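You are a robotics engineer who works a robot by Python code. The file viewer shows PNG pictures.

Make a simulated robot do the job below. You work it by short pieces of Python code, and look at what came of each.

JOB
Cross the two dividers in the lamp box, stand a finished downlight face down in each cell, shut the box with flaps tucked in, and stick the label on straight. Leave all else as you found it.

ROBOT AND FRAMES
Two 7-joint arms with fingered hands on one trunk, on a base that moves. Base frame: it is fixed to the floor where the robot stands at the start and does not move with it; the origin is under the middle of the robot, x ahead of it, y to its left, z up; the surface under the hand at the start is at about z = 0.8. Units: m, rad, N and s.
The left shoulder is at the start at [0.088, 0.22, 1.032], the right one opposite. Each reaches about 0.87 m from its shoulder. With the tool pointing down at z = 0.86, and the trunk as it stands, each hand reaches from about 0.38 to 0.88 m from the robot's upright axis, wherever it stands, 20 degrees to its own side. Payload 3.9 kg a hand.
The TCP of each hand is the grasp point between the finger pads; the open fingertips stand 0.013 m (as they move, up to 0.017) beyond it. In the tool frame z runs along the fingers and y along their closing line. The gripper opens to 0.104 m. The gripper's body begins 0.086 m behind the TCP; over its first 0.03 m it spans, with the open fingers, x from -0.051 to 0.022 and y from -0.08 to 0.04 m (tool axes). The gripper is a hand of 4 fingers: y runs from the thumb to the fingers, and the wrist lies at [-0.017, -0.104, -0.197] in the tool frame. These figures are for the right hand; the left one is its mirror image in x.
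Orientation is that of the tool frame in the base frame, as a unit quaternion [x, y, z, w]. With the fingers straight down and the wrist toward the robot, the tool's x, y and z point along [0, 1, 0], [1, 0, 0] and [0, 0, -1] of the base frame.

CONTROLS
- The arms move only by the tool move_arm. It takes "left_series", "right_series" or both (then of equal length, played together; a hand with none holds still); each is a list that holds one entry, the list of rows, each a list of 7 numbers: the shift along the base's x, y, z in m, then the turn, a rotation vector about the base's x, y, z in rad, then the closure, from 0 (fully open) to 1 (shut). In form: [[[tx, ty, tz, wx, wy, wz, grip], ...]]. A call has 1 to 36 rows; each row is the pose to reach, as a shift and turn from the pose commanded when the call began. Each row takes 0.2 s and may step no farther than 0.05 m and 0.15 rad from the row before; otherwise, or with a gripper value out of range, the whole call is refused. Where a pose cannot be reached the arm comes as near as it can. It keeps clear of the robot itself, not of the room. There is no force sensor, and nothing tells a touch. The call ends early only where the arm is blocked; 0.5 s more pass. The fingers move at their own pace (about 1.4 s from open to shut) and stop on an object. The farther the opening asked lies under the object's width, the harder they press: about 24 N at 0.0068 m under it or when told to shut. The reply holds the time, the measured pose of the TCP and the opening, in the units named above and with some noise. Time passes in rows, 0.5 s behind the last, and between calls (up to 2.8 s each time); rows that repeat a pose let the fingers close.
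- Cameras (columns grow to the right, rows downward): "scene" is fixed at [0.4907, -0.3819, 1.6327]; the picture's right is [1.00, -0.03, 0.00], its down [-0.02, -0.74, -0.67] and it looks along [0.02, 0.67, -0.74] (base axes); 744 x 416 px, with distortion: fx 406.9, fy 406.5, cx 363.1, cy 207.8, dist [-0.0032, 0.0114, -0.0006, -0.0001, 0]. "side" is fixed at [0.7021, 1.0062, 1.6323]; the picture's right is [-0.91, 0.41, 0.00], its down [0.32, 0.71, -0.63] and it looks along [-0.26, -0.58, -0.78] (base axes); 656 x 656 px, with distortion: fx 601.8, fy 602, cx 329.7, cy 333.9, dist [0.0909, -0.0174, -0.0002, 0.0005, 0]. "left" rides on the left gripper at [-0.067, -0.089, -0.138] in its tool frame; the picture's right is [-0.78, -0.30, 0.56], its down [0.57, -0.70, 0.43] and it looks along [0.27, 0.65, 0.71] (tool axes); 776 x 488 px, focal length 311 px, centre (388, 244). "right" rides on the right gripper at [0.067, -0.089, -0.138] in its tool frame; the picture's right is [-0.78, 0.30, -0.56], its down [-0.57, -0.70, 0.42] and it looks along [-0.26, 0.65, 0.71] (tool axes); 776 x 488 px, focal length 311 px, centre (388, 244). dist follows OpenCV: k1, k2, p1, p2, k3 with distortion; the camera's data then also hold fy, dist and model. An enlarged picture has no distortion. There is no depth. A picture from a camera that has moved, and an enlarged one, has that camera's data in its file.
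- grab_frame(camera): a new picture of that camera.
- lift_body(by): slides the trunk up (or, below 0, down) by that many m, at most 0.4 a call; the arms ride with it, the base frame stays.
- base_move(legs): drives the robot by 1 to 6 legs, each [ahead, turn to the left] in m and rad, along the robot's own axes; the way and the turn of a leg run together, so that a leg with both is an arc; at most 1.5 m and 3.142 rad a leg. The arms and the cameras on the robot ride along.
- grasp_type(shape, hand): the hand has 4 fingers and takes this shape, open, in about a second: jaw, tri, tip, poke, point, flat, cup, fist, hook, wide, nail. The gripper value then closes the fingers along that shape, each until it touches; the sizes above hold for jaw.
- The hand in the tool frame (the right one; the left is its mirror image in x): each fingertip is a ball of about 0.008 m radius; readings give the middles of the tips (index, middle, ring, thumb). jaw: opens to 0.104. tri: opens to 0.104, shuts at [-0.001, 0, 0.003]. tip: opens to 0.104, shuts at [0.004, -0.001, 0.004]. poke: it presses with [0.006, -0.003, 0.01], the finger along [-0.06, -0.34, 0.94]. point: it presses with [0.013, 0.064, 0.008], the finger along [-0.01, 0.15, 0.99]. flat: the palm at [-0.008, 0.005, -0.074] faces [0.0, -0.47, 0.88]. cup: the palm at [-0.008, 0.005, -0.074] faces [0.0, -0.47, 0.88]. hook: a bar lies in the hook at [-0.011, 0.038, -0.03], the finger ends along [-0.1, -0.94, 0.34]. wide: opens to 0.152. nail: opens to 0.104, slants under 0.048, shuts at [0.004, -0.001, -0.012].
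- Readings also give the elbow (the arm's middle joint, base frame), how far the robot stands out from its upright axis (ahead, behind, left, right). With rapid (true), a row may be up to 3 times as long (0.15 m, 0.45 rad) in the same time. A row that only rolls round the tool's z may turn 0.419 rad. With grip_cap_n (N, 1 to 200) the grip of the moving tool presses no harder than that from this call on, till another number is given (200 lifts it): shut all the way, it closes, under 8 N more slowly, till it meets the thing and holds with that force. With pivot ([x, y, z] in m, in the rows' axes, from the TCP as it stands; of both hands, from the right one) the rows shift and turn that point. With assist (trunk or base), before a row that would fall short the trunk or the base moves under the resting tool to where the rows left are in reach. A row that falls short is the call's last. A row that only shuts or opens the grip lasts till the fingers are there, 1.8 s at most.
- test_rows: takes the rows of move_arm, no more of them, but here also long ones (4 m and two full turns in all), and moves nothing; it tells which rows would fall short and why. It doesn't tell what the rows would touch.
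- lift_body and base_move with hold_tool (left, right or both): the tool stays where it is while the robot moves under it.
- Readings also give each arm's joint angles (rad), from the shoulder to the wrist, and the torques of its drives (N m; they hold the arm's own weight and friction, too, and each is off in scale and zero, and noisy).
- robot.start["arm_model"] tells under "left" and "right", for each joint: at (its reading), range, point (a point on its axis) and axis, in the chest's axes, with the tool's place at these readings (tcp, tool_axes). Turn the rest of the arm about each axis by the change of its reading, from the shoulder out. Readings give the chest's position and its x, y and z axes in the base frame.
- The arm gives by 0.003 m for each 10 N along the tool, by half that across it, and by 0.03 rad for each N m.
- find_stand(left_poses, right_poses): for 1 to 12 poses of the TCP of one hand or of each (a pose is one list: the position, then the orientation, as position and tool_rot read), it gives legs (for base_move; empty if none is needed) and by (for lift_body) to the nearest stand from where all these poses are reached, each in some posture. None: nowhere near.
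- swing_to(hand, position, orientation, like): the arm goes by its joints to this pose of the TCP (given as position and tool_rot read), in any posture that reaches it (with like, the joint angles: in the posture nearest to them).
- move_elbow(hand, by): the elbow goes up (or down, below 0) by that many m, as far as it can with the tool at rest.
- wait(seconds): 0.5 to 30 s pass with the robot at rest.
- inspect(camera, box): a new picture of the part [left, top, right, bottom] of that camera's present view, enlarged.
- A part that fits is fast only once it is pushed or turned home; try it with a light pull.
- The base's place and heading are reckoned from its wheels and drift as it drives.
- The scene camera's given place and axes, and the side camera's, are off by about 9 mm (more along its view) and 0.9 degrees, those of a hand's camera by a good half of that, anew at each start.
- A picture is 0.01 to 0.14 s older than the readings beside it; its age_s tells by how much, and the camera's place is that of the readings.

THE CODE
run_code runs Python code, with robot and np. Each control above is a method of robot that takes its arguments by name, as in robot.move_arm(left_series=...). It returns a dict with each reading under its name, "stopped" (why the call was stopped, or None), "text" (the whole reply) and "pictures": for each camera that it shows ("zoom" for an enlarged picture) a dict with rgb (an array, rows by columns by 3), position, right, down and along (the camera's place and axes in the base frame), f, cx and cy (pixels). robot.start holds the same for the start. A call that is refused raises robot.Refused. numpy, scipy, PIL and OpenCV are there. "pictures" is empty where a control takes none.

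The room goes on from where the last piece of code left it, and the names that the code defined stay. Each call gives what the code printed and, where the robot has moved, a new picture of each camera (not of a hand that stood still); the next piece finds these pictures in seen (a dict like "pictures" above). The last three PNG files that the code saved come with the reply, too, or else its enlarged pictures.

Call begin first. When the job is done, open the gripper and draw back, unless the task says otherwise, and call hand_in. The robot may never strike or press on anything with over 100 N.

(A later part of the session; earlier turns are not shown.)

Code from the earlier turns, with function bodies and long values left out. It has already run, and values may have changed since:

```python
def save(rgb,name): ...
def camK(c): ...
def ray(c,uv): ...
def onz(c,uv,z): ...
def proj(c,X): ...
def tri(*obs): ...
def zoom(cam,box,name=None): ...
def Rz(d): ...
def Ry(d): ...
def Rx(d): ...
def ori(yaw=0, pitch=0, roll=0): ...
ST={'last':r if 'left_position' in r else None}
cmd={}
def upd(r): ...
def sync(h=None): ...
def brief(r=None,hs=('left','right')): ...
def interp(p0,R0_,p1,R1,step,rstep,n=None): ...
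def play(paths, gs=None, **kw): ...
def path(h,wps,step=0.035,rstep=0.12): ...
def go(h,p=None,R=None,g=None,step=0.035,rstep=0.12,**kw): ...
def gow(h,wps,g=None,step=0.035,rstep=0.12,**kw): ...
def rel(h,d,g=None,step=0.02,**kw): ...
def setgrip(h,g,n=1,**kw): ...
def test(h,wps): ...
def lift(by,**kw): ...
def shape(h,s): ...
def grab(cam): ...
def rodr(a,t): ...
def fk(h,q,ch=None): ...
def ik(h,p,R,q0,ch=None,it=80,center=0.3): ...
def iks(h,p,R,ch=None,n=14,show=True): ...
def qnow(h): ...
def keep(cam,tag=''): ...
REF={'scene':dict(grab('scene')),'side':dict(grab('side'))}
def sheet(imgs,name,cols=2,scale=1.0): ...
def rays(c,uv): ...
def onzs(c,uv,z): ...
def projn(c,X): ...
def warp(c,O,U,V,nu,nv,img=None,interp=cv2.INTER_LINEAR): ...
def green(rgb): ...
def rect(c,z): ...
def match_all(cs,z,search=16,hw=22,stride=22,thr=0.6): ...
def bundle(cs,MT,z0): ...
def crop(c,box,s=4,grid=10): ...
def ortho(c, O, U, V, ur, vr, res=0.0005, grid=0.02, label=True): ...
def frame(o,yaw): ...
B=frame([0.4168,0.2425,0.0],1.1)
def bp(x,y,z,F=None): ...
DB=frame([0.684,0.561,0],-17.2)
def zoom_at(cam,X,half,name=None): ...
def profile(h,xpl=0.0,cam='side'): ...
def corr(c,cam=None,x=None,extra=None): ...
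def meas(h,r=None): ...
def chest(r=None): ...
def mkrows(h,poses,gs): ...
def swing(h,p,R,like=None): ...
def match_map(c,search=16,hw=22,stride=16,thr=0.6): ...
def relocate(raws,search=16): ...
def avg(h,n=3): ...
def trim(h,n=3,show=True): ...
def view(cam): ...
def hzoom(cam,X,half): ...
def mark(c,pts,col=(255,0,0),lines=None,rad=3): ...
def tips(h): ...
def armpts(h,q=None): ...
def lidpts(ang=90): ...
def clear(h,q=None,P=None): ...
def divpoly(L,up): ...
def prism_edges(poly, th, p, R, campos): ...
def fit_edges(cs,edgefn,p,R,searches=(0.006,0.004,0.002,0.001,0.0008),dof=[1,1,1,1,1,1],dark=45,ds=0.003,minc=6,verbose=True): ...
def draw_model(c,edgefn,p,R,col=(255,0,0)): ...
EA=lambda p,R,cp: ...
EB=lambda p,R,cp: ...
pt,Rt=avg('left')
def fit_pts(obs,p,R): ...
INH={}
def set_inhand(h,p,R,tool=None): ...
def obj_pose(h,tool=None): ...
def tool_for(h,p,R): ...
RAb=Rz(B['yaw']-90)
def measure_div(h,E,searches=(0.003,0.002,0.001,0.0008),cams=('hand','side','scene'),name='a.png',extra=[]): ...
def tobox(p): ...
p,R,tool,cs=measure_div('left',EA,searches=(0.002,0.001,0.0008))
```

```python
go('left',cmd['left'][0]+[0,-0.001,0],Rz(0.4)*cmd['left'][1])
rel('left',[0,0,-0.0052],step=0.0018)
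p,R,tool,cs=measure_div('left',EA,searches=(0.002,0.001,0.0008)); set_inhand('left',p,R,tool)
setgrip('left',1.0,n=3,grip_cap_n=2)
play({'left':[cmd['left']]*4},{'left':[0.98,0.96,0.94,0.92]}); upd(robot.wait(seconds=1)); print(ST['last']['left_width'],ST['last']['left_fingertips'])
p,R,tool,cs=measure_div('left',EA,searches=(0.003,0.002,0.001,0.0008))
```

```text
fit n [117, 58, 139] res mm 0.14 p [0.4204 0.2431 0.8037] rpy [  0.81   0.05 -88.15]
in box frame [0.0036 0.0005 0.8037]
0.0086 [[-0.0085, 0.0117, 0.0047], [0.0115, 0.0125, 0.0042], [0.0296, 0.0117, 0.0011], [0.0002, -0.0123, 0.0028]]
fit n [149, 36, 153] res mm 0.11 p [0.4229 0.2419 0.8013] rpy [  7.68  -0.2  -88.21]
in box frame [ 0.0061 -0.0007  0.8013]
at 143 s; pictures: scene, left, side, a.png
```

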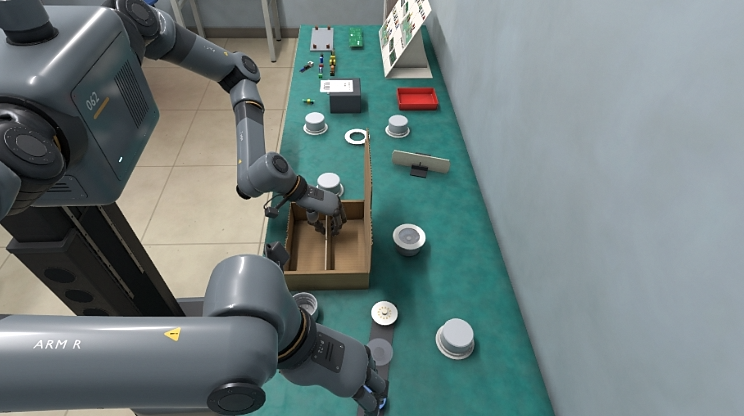

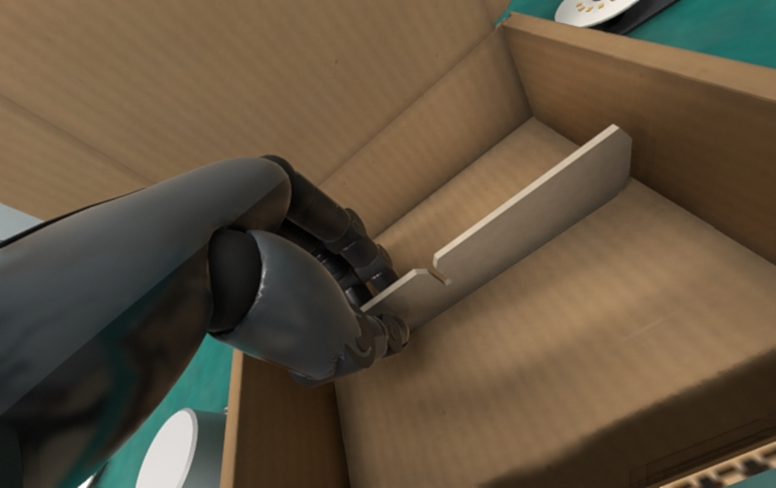

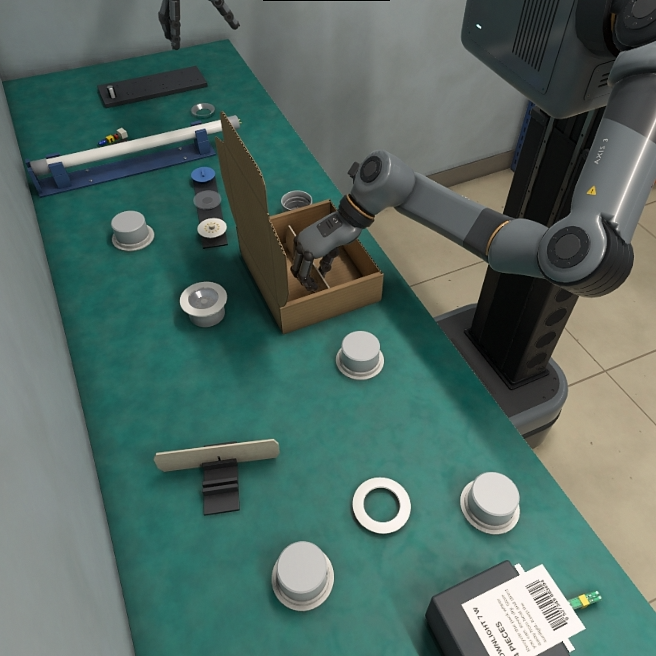

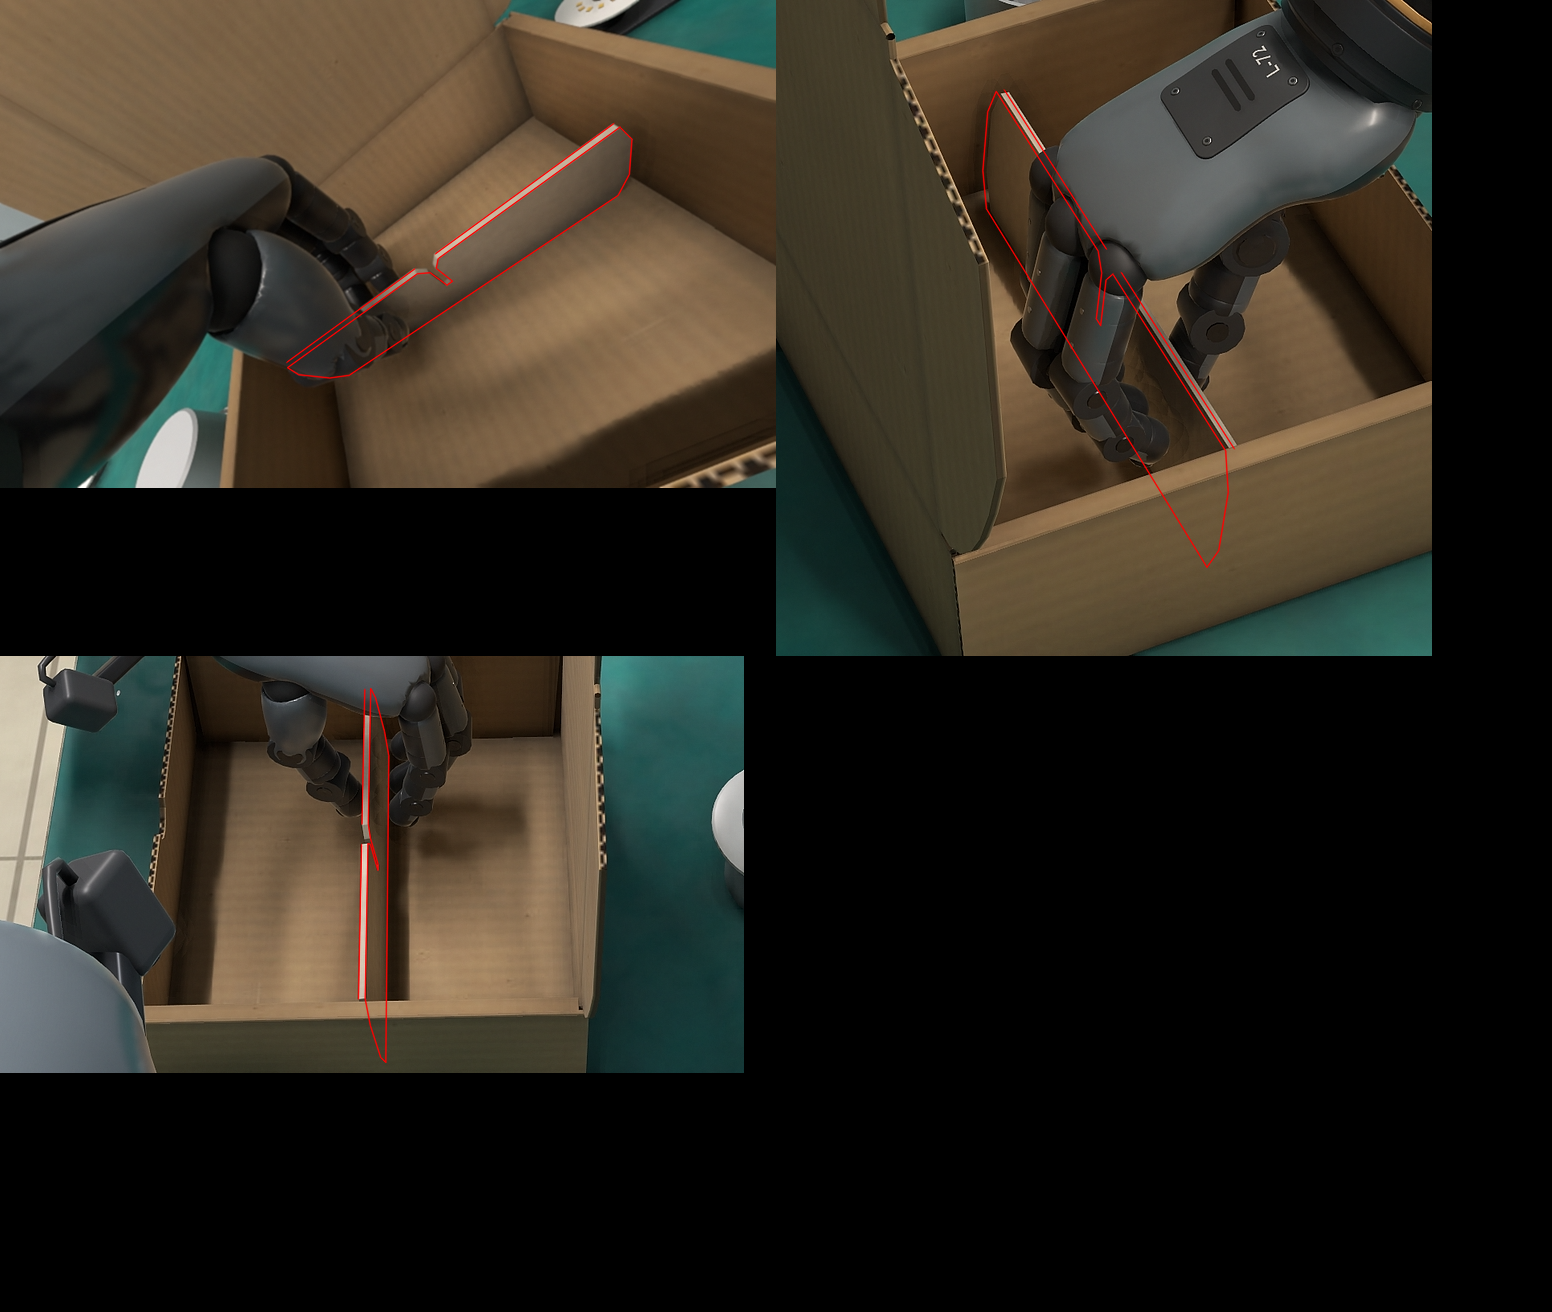

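```python
rel('left',B['ex']*0.0045,step=0.0005); upd(robot.wait(seconds=1))
pA=p.copy(); RAq=Rz(-88.2)*Rx(1.0)
def measure_free(E,p,R,h='left',searches=(0.003,0.002,0.001,0.0008),cams=('hand','side','scene'),name='a.png',**kw):
    cs=[]
    if 'hand' in cams: cs.append(view(h))
    if 'side' in cams: cs.append(zoom_at('side',p+[0,0,0.025],0.11))
    if 'scene' in cams: cs.append(zoom_at('scene',p+[0,0,0.025],0.10))
    p,R=fit_edges(cs,E,p,R,searches=searches,**kw); sheet([draw_model(c,E,p,R) for c in cs],name)
    print('in box frame',tobox(p).round(4)); return p,R,cs
pA,RAq,cs=measure_free(EA,pA,RAq); brief(hs=['left']); print(tobox(tips('left')))
```

```text
fit n [68, 22, 124] res mm 0.15 p [0.4253 0.242  0.7989] rpy [  2.69  -0.16 -88.14]
in box frame [ 0.0084 -0.0006  0.7989]
left p [0.4234 0.2786 0.8403] err [ 0.0002  0.0008 -0.001 ] rerr [-0.011  0.003  0.002] w 0.0086 elb [0.177 0.62  1.086] q [ 0.62  0.68 -1.4   1.92 -0.04 -1.28  1.6 ]
t 146.4 stopped None chest [-0.0591, 0.242, 1.2701] base [-0.0612, 0.2433, 0.04]
[[ 0.0192  0.0273  0.8367]
 [ 0.0203  0.0473  0.8373]
 [ 0.0195  0.0654  0.8403]
 [-0.0047  0.0364  0.8364]]
at 146 s; pictures: scene, left, side, a.png
```

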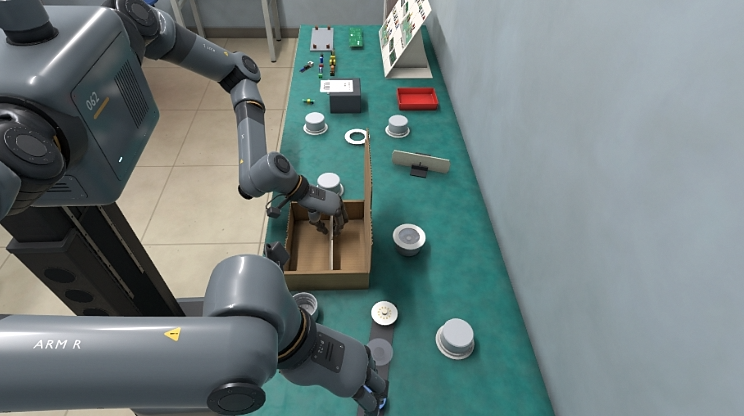

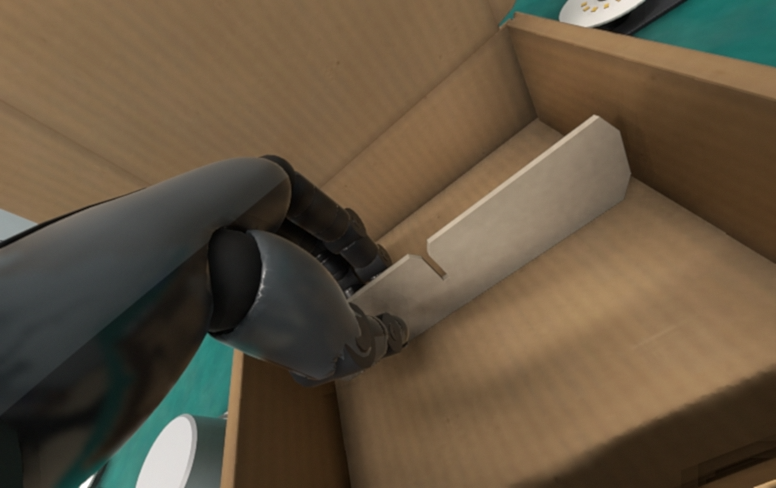

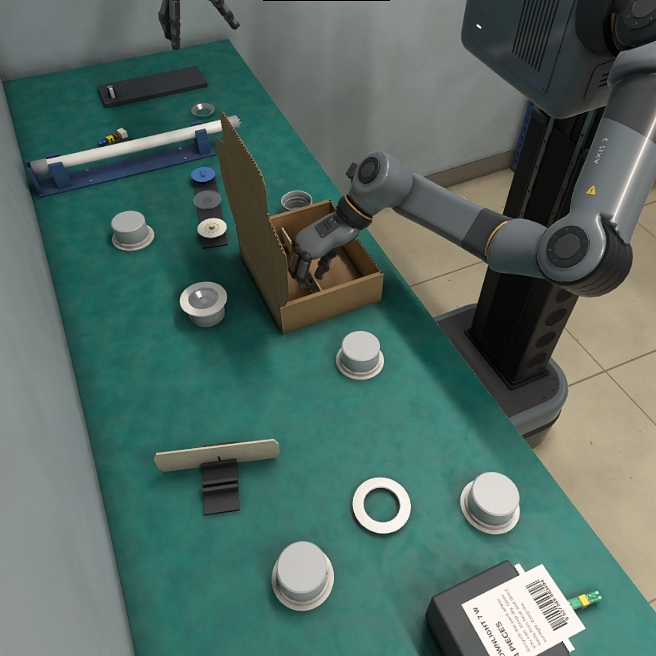

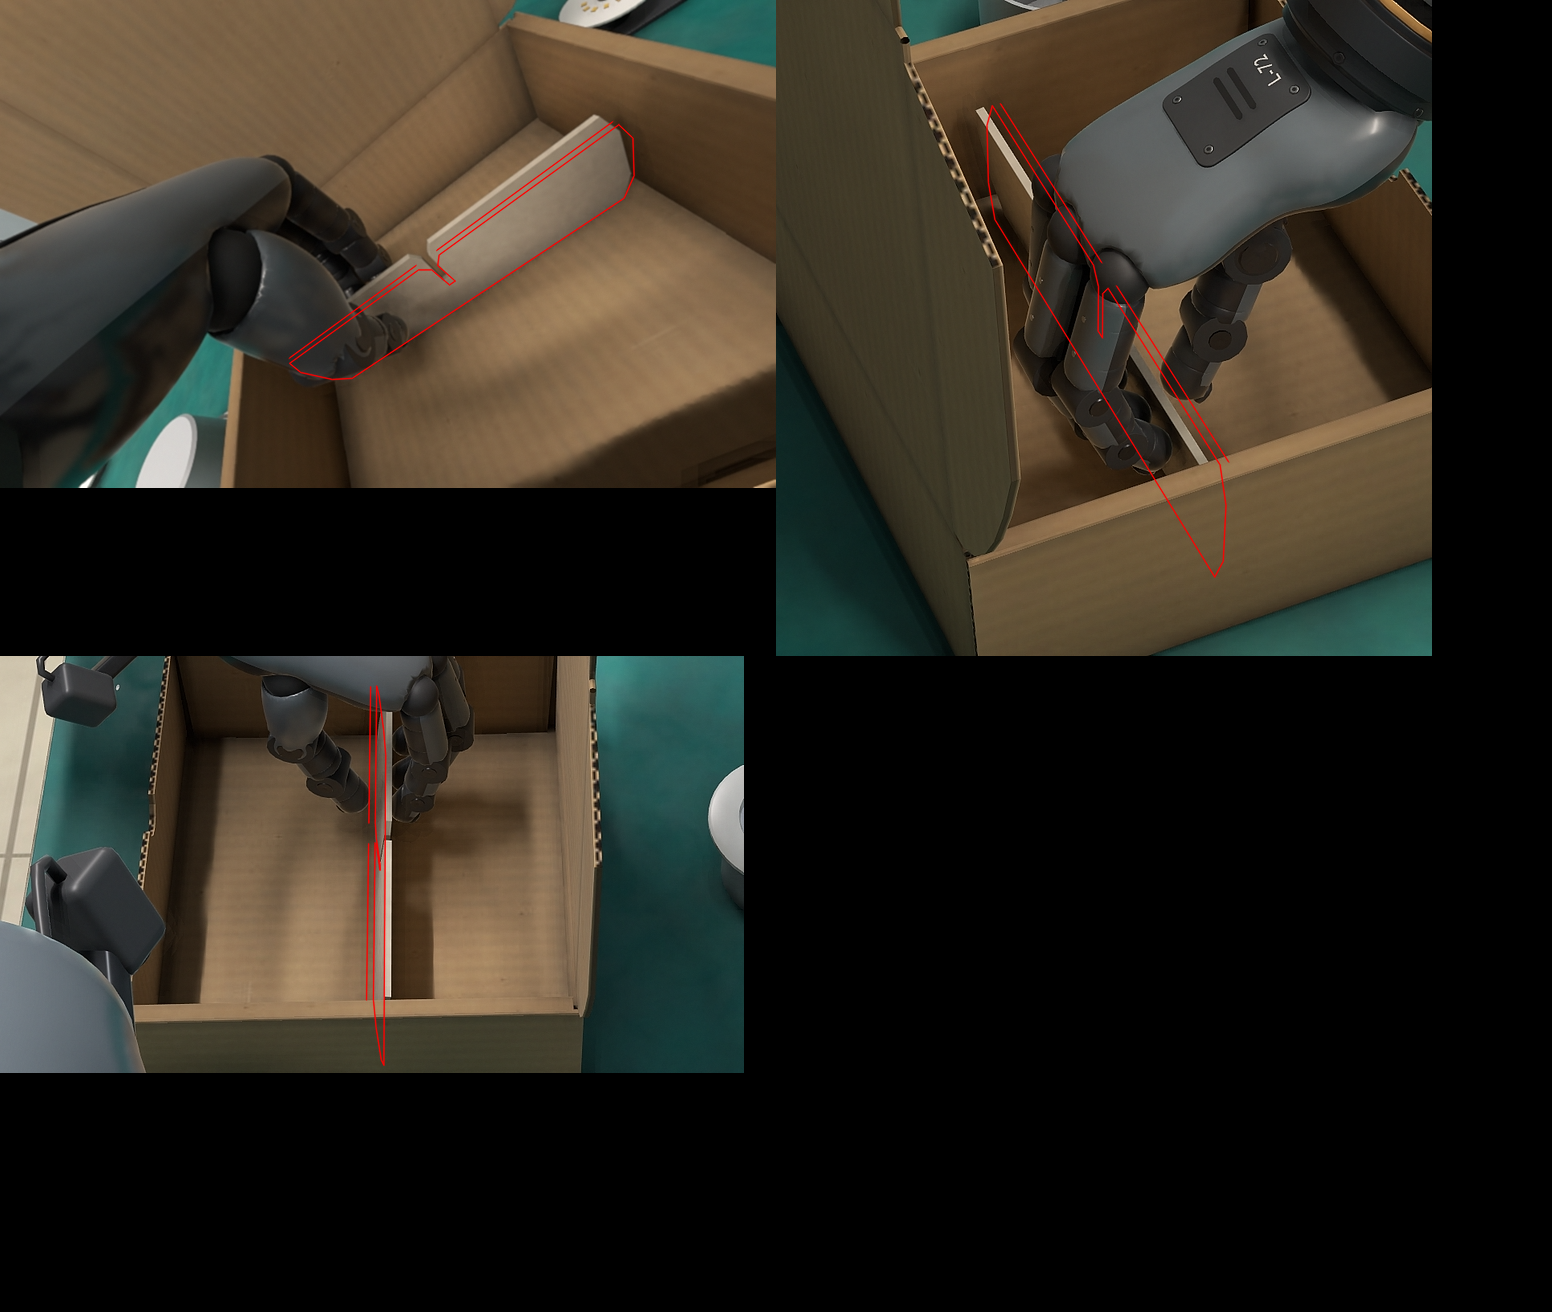

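```python
rel('left',-B['ex']*0.0012,step=0.0005); setgrip('left',0.955,n=4); upd(robot.wait(seconds=4))
print(ST['last']['left_width'],tobox(tips('left')))
pA=bp(0.0061,-0.0007,0.8015); RAq=Rz(-88.2)
pA,RAq,cs=measure_free(EA,pA,RAq,searches=(0.002,0.0015,0.001,0.0008))
```

```text
0.0053 [[ 0.016   0.0275  0.8381]
 [ 0.0165  0.0463  0.8387]
 [ 0.0169  0.0651  0.8417]
 [-0.0046  0.0358  0.8368]]
fit n [97, 51, 130] res mm 0.2 p [0.4244 0.2429 0.8011] rpy [  1.06   0.2  -88.12]
in box frame [0.0076 0.0002 0.8011]
at 152 s; pictures: scene, left, side, a.png
```

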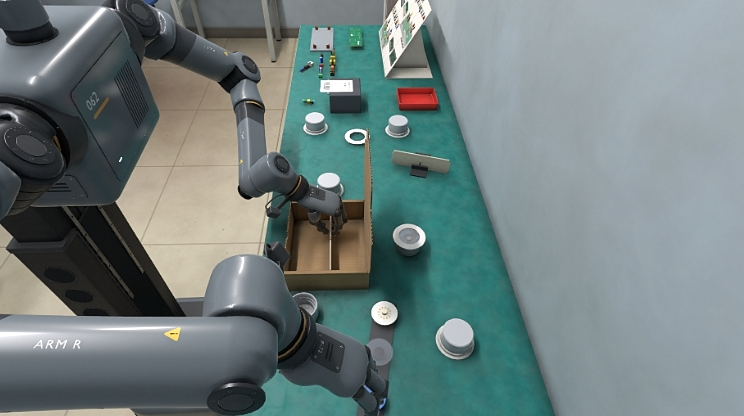

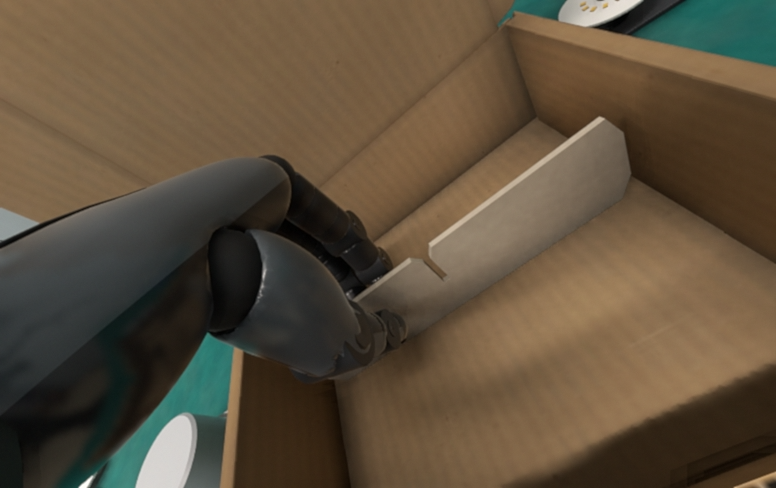

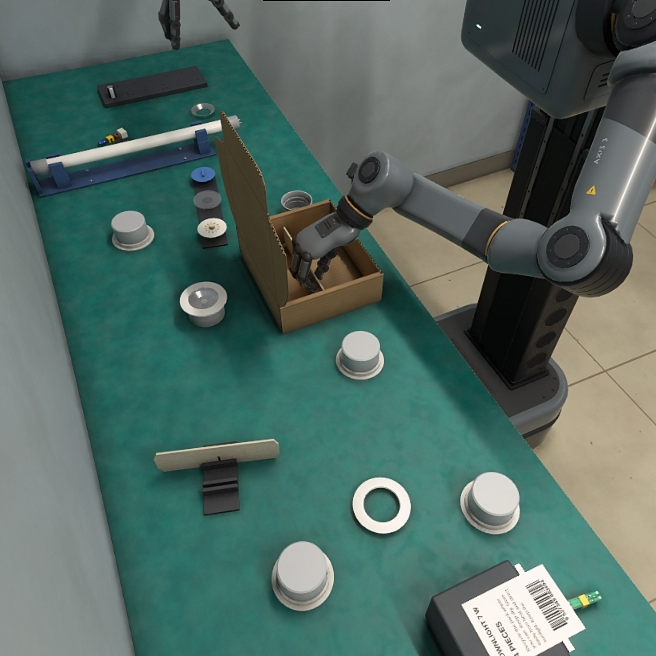

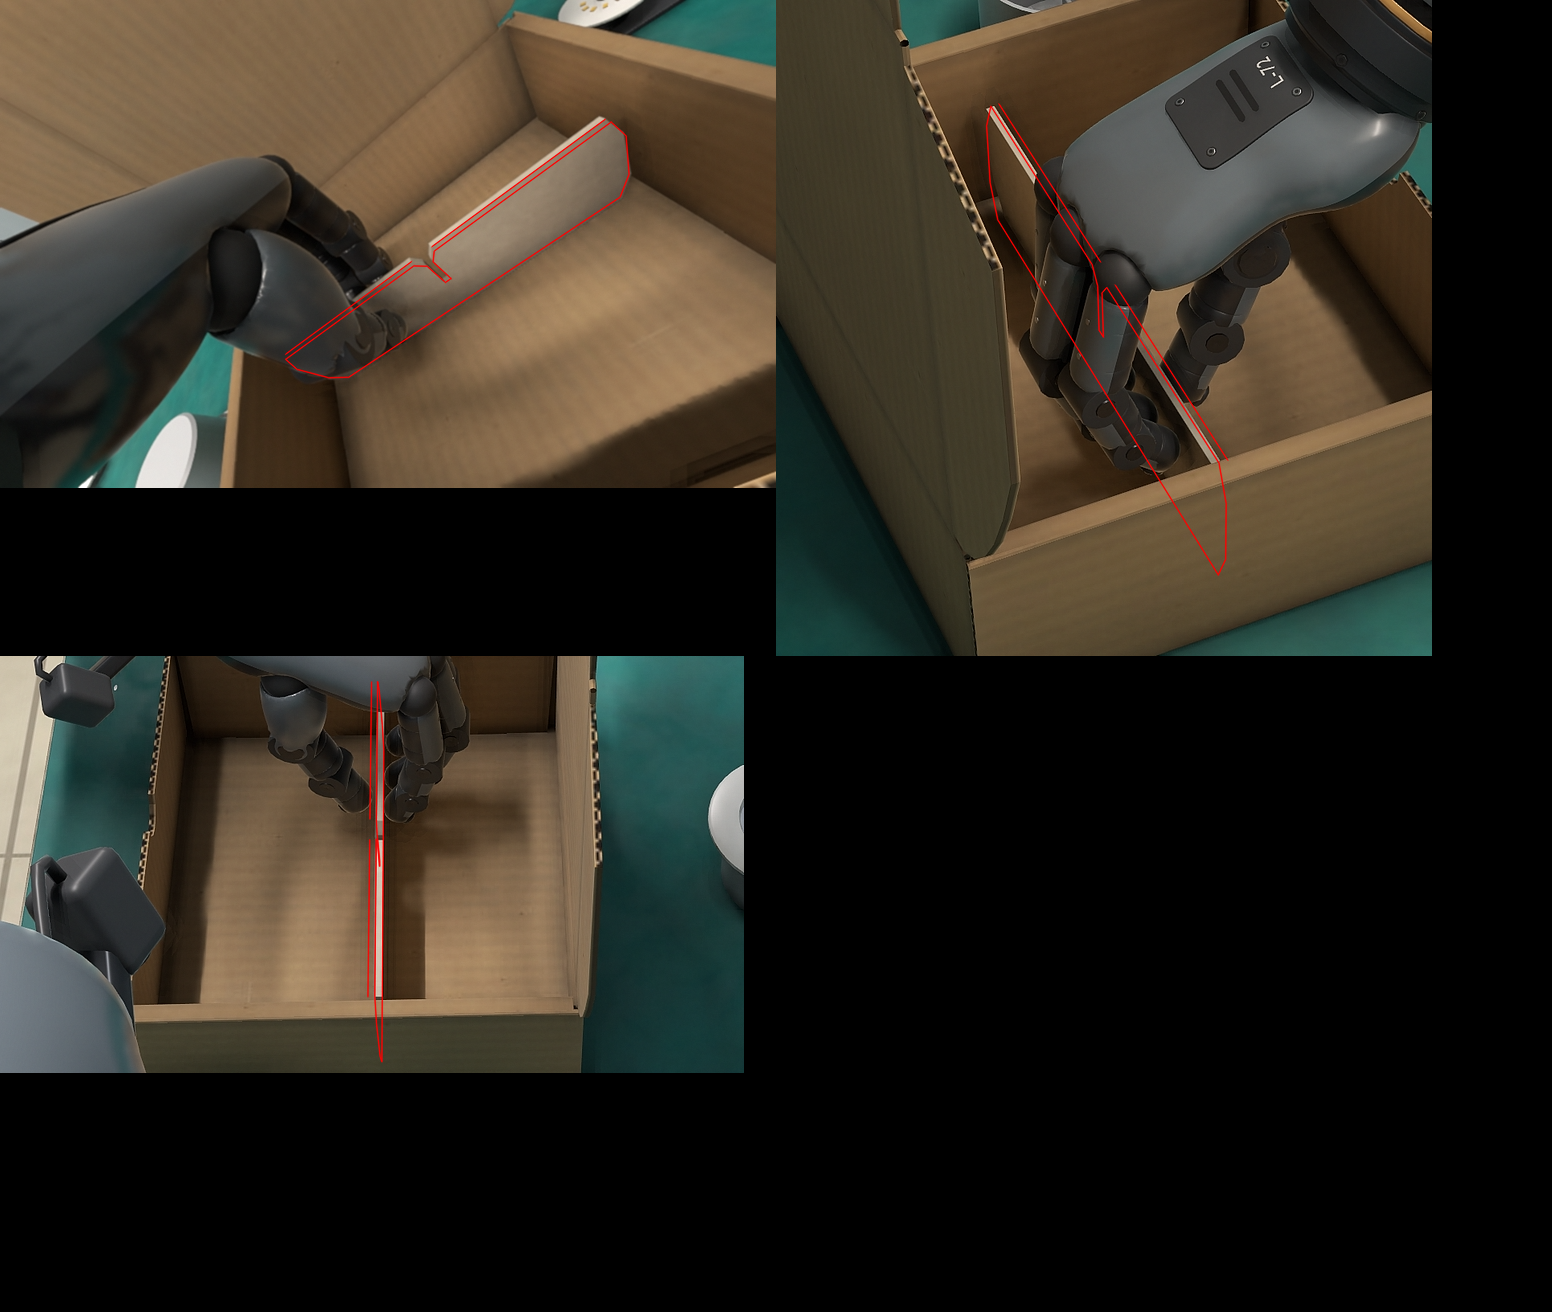

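```python
def multi(cs,E,p,R,tilts=(-6,-4,-2,0,2,4,6)):
    out=[]
    for t in tilts:
        print(t,end=': '); out.append(fit_edges(cs,E,p,Rz(R.as_euler('xyz',degrees=True)[2])*Rx(t),searches=(0.001,0.0008,0.0008)))
    return out
multi(cs,EA,bp(0.0061,-0.0003,0.8015),RAq,(-5,-3,-1))
for k in range(3):
    rel('left',-B['ex']*0.0007,step=0.0002); upd(robot.wait(seconds=2))
    cs=[view('left'),zoom_at('scene',pA+[0,0,0.025],0.07)]
    print('step',k,tobox(tips('left'))[:,0])
    o=multi(cs,EA,bp(0.0061,-0.0003,0.8015),RAq,(-2.5,0,2.5))
    globals()['im%d'%k]=ortho(cs[1],bp(0,0,0.8535),B['ex'],B['ey'],(-0.03,0.04),(-0.1,0.08),res=0.0002,grid=0.005)
sheet([im0,im1,im2],'a.png',cols=3)
```

```text
-5: fit n [129, 22, 180] res mm 0.14 p [0.424  0.242  0.8009] rpy [ -2.93   0.03 -88.16]
-3: fit n [132, 37, 180] res mm 0.17 p [0.424  0.2421 0.8011] rpy [ -2.83   0.25 -88.08]
-1: fit n [97, 50, 130] res mm 0.19 p [0.4244 0.2428 0.8011] rpy [  1.06   0.21 -88.11]
step 0 [ 0.0146  0.0151  0.0155 -0.006 ]
-2.5: fit n [87, 172] res mm 0.1 p [0.4235 0.2436 0.8001] rpy [ -2.85  -0.05 -88.2 ]
0: fit n [144, 169] res mm 0.11 p [0.4229 0.2418 0.7998] rpy [ -0.31  -0.04 -88.23]
2.5: fit n [118, 121] res mm 0.08 p [0.4231 0.2426 0.8031] rpy [  3.09  -0.04 -88.2 ]
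step 1 [ 0.0128  0.0132  0.0136 -0.0079]
-2.5: fit n [89, 161] res mm 0.11 p [0.4235 0.2436 0.8009] rpy [ -2.88  -0.07 -88.23]
0: fit n [141, 165] res mm 0.09 p [0.4229 0.2426 0.8007] rpy [ -0.27  -0.03 -88.2 ]
2.5: fit n [104, 119] res mm 0.07 p [0.423  0.2431 0.8006] rpy [  3.07   0.06 -88.19]
step 2 [ 0.0142  0.0147  0.0151 -0.0064]
-2.5: fit n [107, 161] res mm 0.13 p [0.4235 0.2414 0.8005] rpy [ -2.93  -0.37 -88.22]
0: fit n [152, 167] res mm 0.12 p [0.4229 0.242  0.8005] rpy [ -0.35  -0.13 -88.21]
2.5: fit n [113, 116] res mm 0.08 p [0.4229 0.2428 0.8004] rpy [  3.01  -0.06 -88.19]
at 161 s; pictures: scene, side, a.png
```

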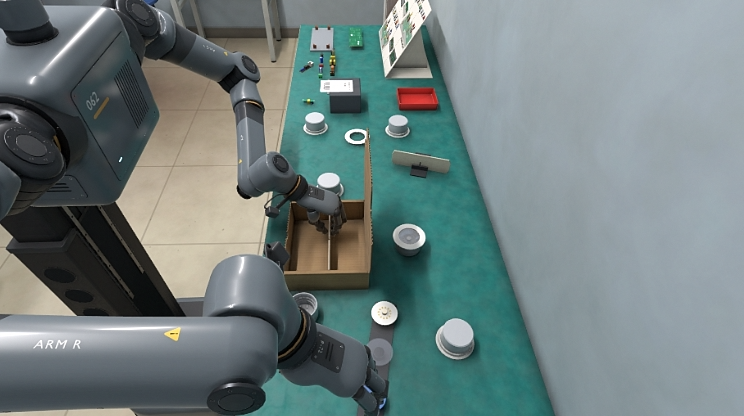

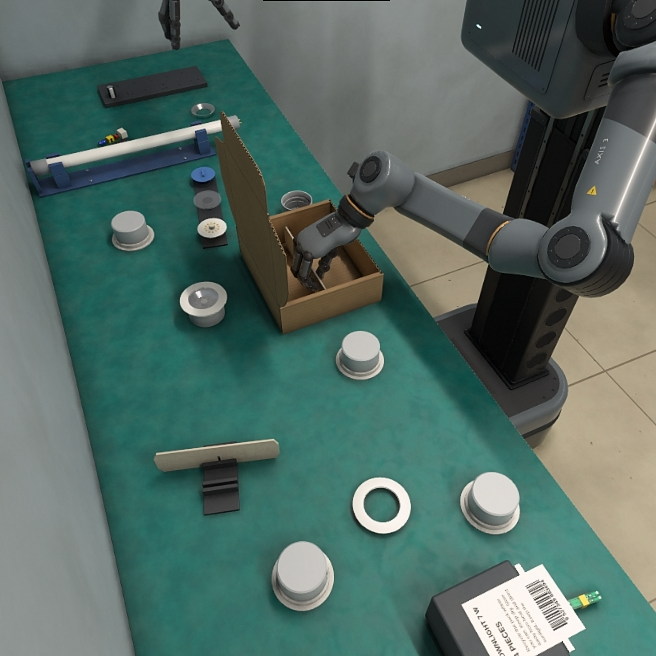

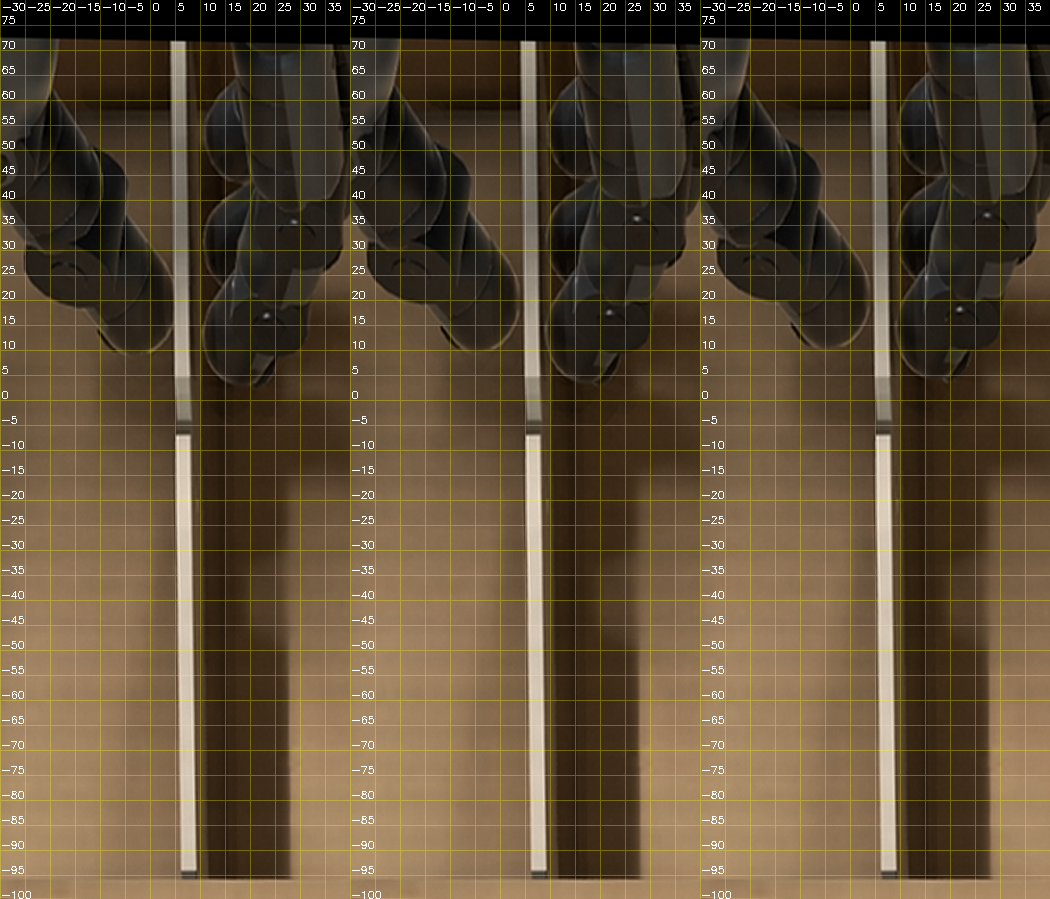

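```python
play({'left':[cmd['left']]*5},{'left':[0.91,0.86,0.8,0.74,0.68]}); 
rel('left',[0,0,0.05],step=0.008); rel('left',[0,0,0.05]); 
go('left',[0.44,0.50,0.98],ori(10,0))
shape('left','tri')
lift(-0.08)
gB=bp(-0.030,0,0.846,DB); RB=ori(72.8,0)
o=iks('left',gB,RB)
for q,mg,pts in o: print(clear('left',q))
q,e,mg,pts=ik('left',gB,RB,qnow('left'),center=0); print(q,e,clear('left',q))
o=iks('left',bp(0.030,0,0.846,DB),ori(-107.2,0))
brief()
```

```text
left [ 1.39  0.6  -1.71  0.56 -1.88  1.23 -1.5 ] margin 0.53 elbow [0.3  0.54 1.17]
left [ 1.03  0.54 -1.03  0.89  0.55 -1.5   1.81] margin 0.51 elbow [0.27 0.55 1.09]
left [ 0.94  0.09  0.05  0.64 -0.51 -1.43  1.43] margin 0.49 elbow [0.26 0.46 1.05]
left [ 1.08 -0.11  0.83  0.56 -1.23 -1.25  1.32] margin 0.29 elbow [0.27 0.41 1.07]
left [ 1.   -0.12  0.87  0.98  2.01  1.31 -2.21] margin 0.28 elbow [0.26 0.42 1.05]
left [ 1.44 -0.23  1.8   1.    1.28  0.94 -2.24] margin 0.17 elbow [0.29 0.37 1.13]
[0.225 0.15  0.101 0.069 0.079 0.146]
[0.227 0.126 0.01  0.024 0.079 0.146]
[ 0.193  0.087 -0.016  0.043  0.079  0.146]
[ 0.181  0.072 -0.034  0.049  0.079  0.146]
[0.191 0.085 0.039 0.069 0.079 0.146]
[0.169 0.075 0.034 0.069 0.079 0.146]
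[ 1.0364  0.5503 -1.0567  0.8935  0.5754 -1.4952  1.8232] 8.178907943635326e-09 [0.228 0.127 0.01  0.023 0.079 0.146]
left p [0.4413 0.5016 0.8985] err [0. 0. 0.] rerr [0. 0. 0.] w 0.0972 elb [0.089 0.745 1.155] q [ 0.51  1.43 -0.94  2.33  0.54 -1.12  1.41]
right p [ 0.4489 -0.1814  1.0008] err [0. 0. 0.] rerr [0. 0. 0.] w 0.1034 elb [ 0.055 -0.248  1.298] q [ 0.57  1.95 -0.78  1.76 -1.39  0.88 -2.8 ]
t 170.8 stopped None chest [-0.0606, 0.2418, 1.1923] base [-0.0611, 0.2433, 0.04]
at 171 s; pictures: scene, right, left, side
```

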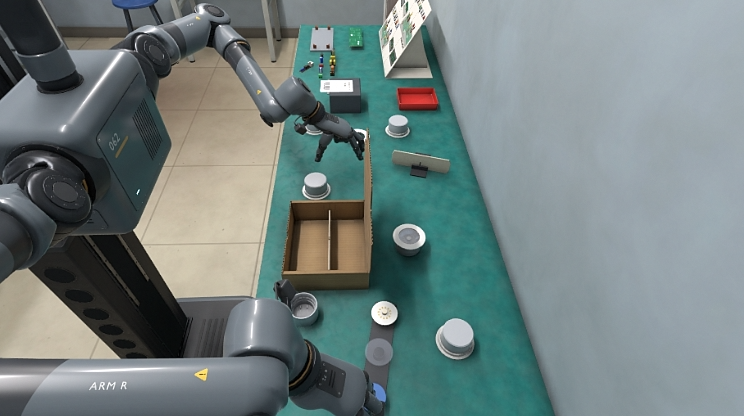

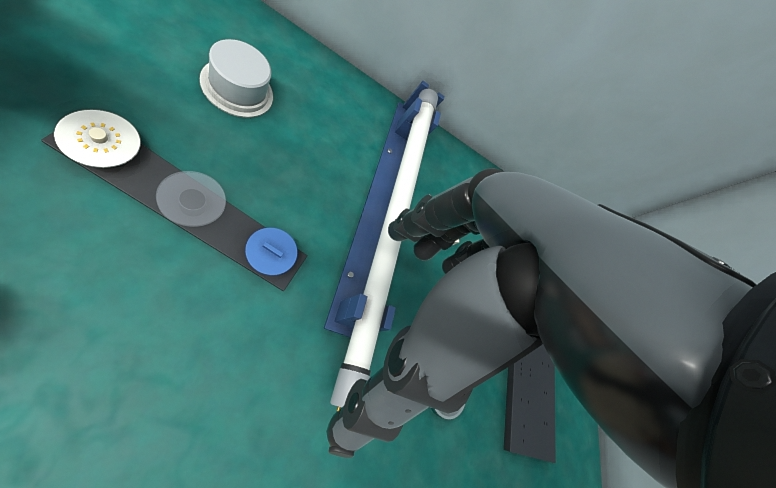

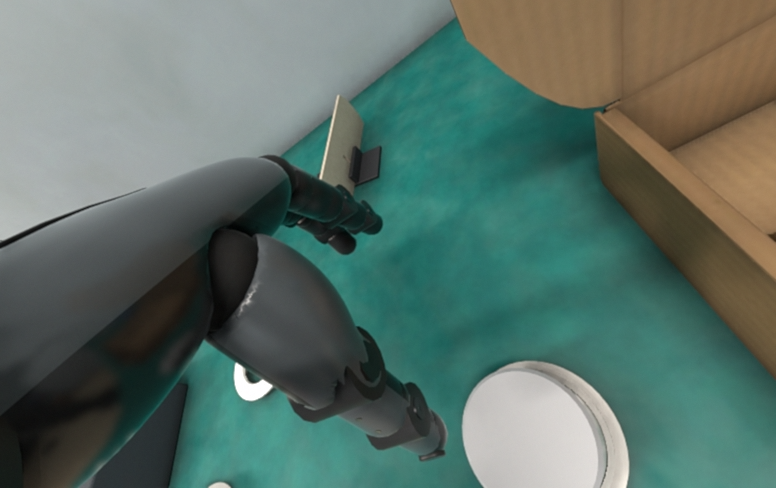

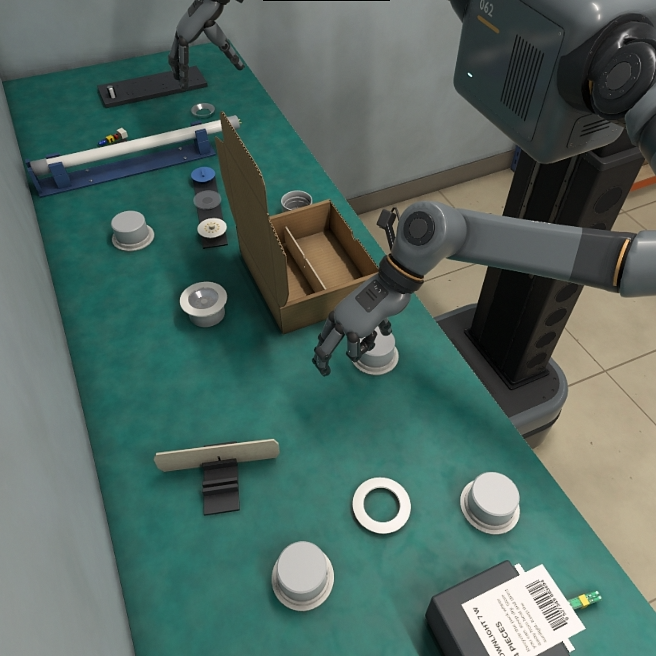

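```python
lift(0.08)
go('left',[0.50,0.58,1.02],ori(10,-10))
def diffcheck():
    ims=[]
    for cam in ['scene','side']:
        c=grab(cam); a=np.asarray(c['rgb']).astype(int); b=np.asarray(REF[cam]['rgb']).astype(int)
        ims.append(np.clip(128+(a-b),0,255))
    sheet(ims,'b.png')
diffcheck()
cs=[view('left'),zoom_at('side',[0.385,0.465,0.82],0.08),zoom_at('scene',[0.385,0.465,0.82],0.08)]
sheet([ortho(c,[0.385,0.465,0.84],[0,-1,0],[1,0,0],(-0.07,0.07),(-0.07,0.07),res=0.0003,grid=0.01) for c in cs],'a.png',cols=3); brief()
```

```text
left p [0.5021 0.5794 1.0204] err [ 0.0021 -0.0006  0.0004] rerr [-0.004  0.001  0.   ] w 0.0972 elb [0.113 0.739 1.263] q [ 0.71  1.44 -0.85  2.02  1.07 -1.14  0.99]
right p [ 0.4513 -0.181   1.0791] err [ 0.0008  0.0021 -0.0008] rerr [-0.003  0.     0.   ] w 0.1034 elb [ 0.057 -0.248  1.375] q [ 0.66  1.95 -0.86  1.76 -1.4   0.88 -2.8 ]
t 175.5 stopped None chest [-0.0578, 0.2432, 1.2718] base [-0.0612, 0.2433, 0.04]
at 177 s; pictures: scene, right, left, side, b.png, a.png
```

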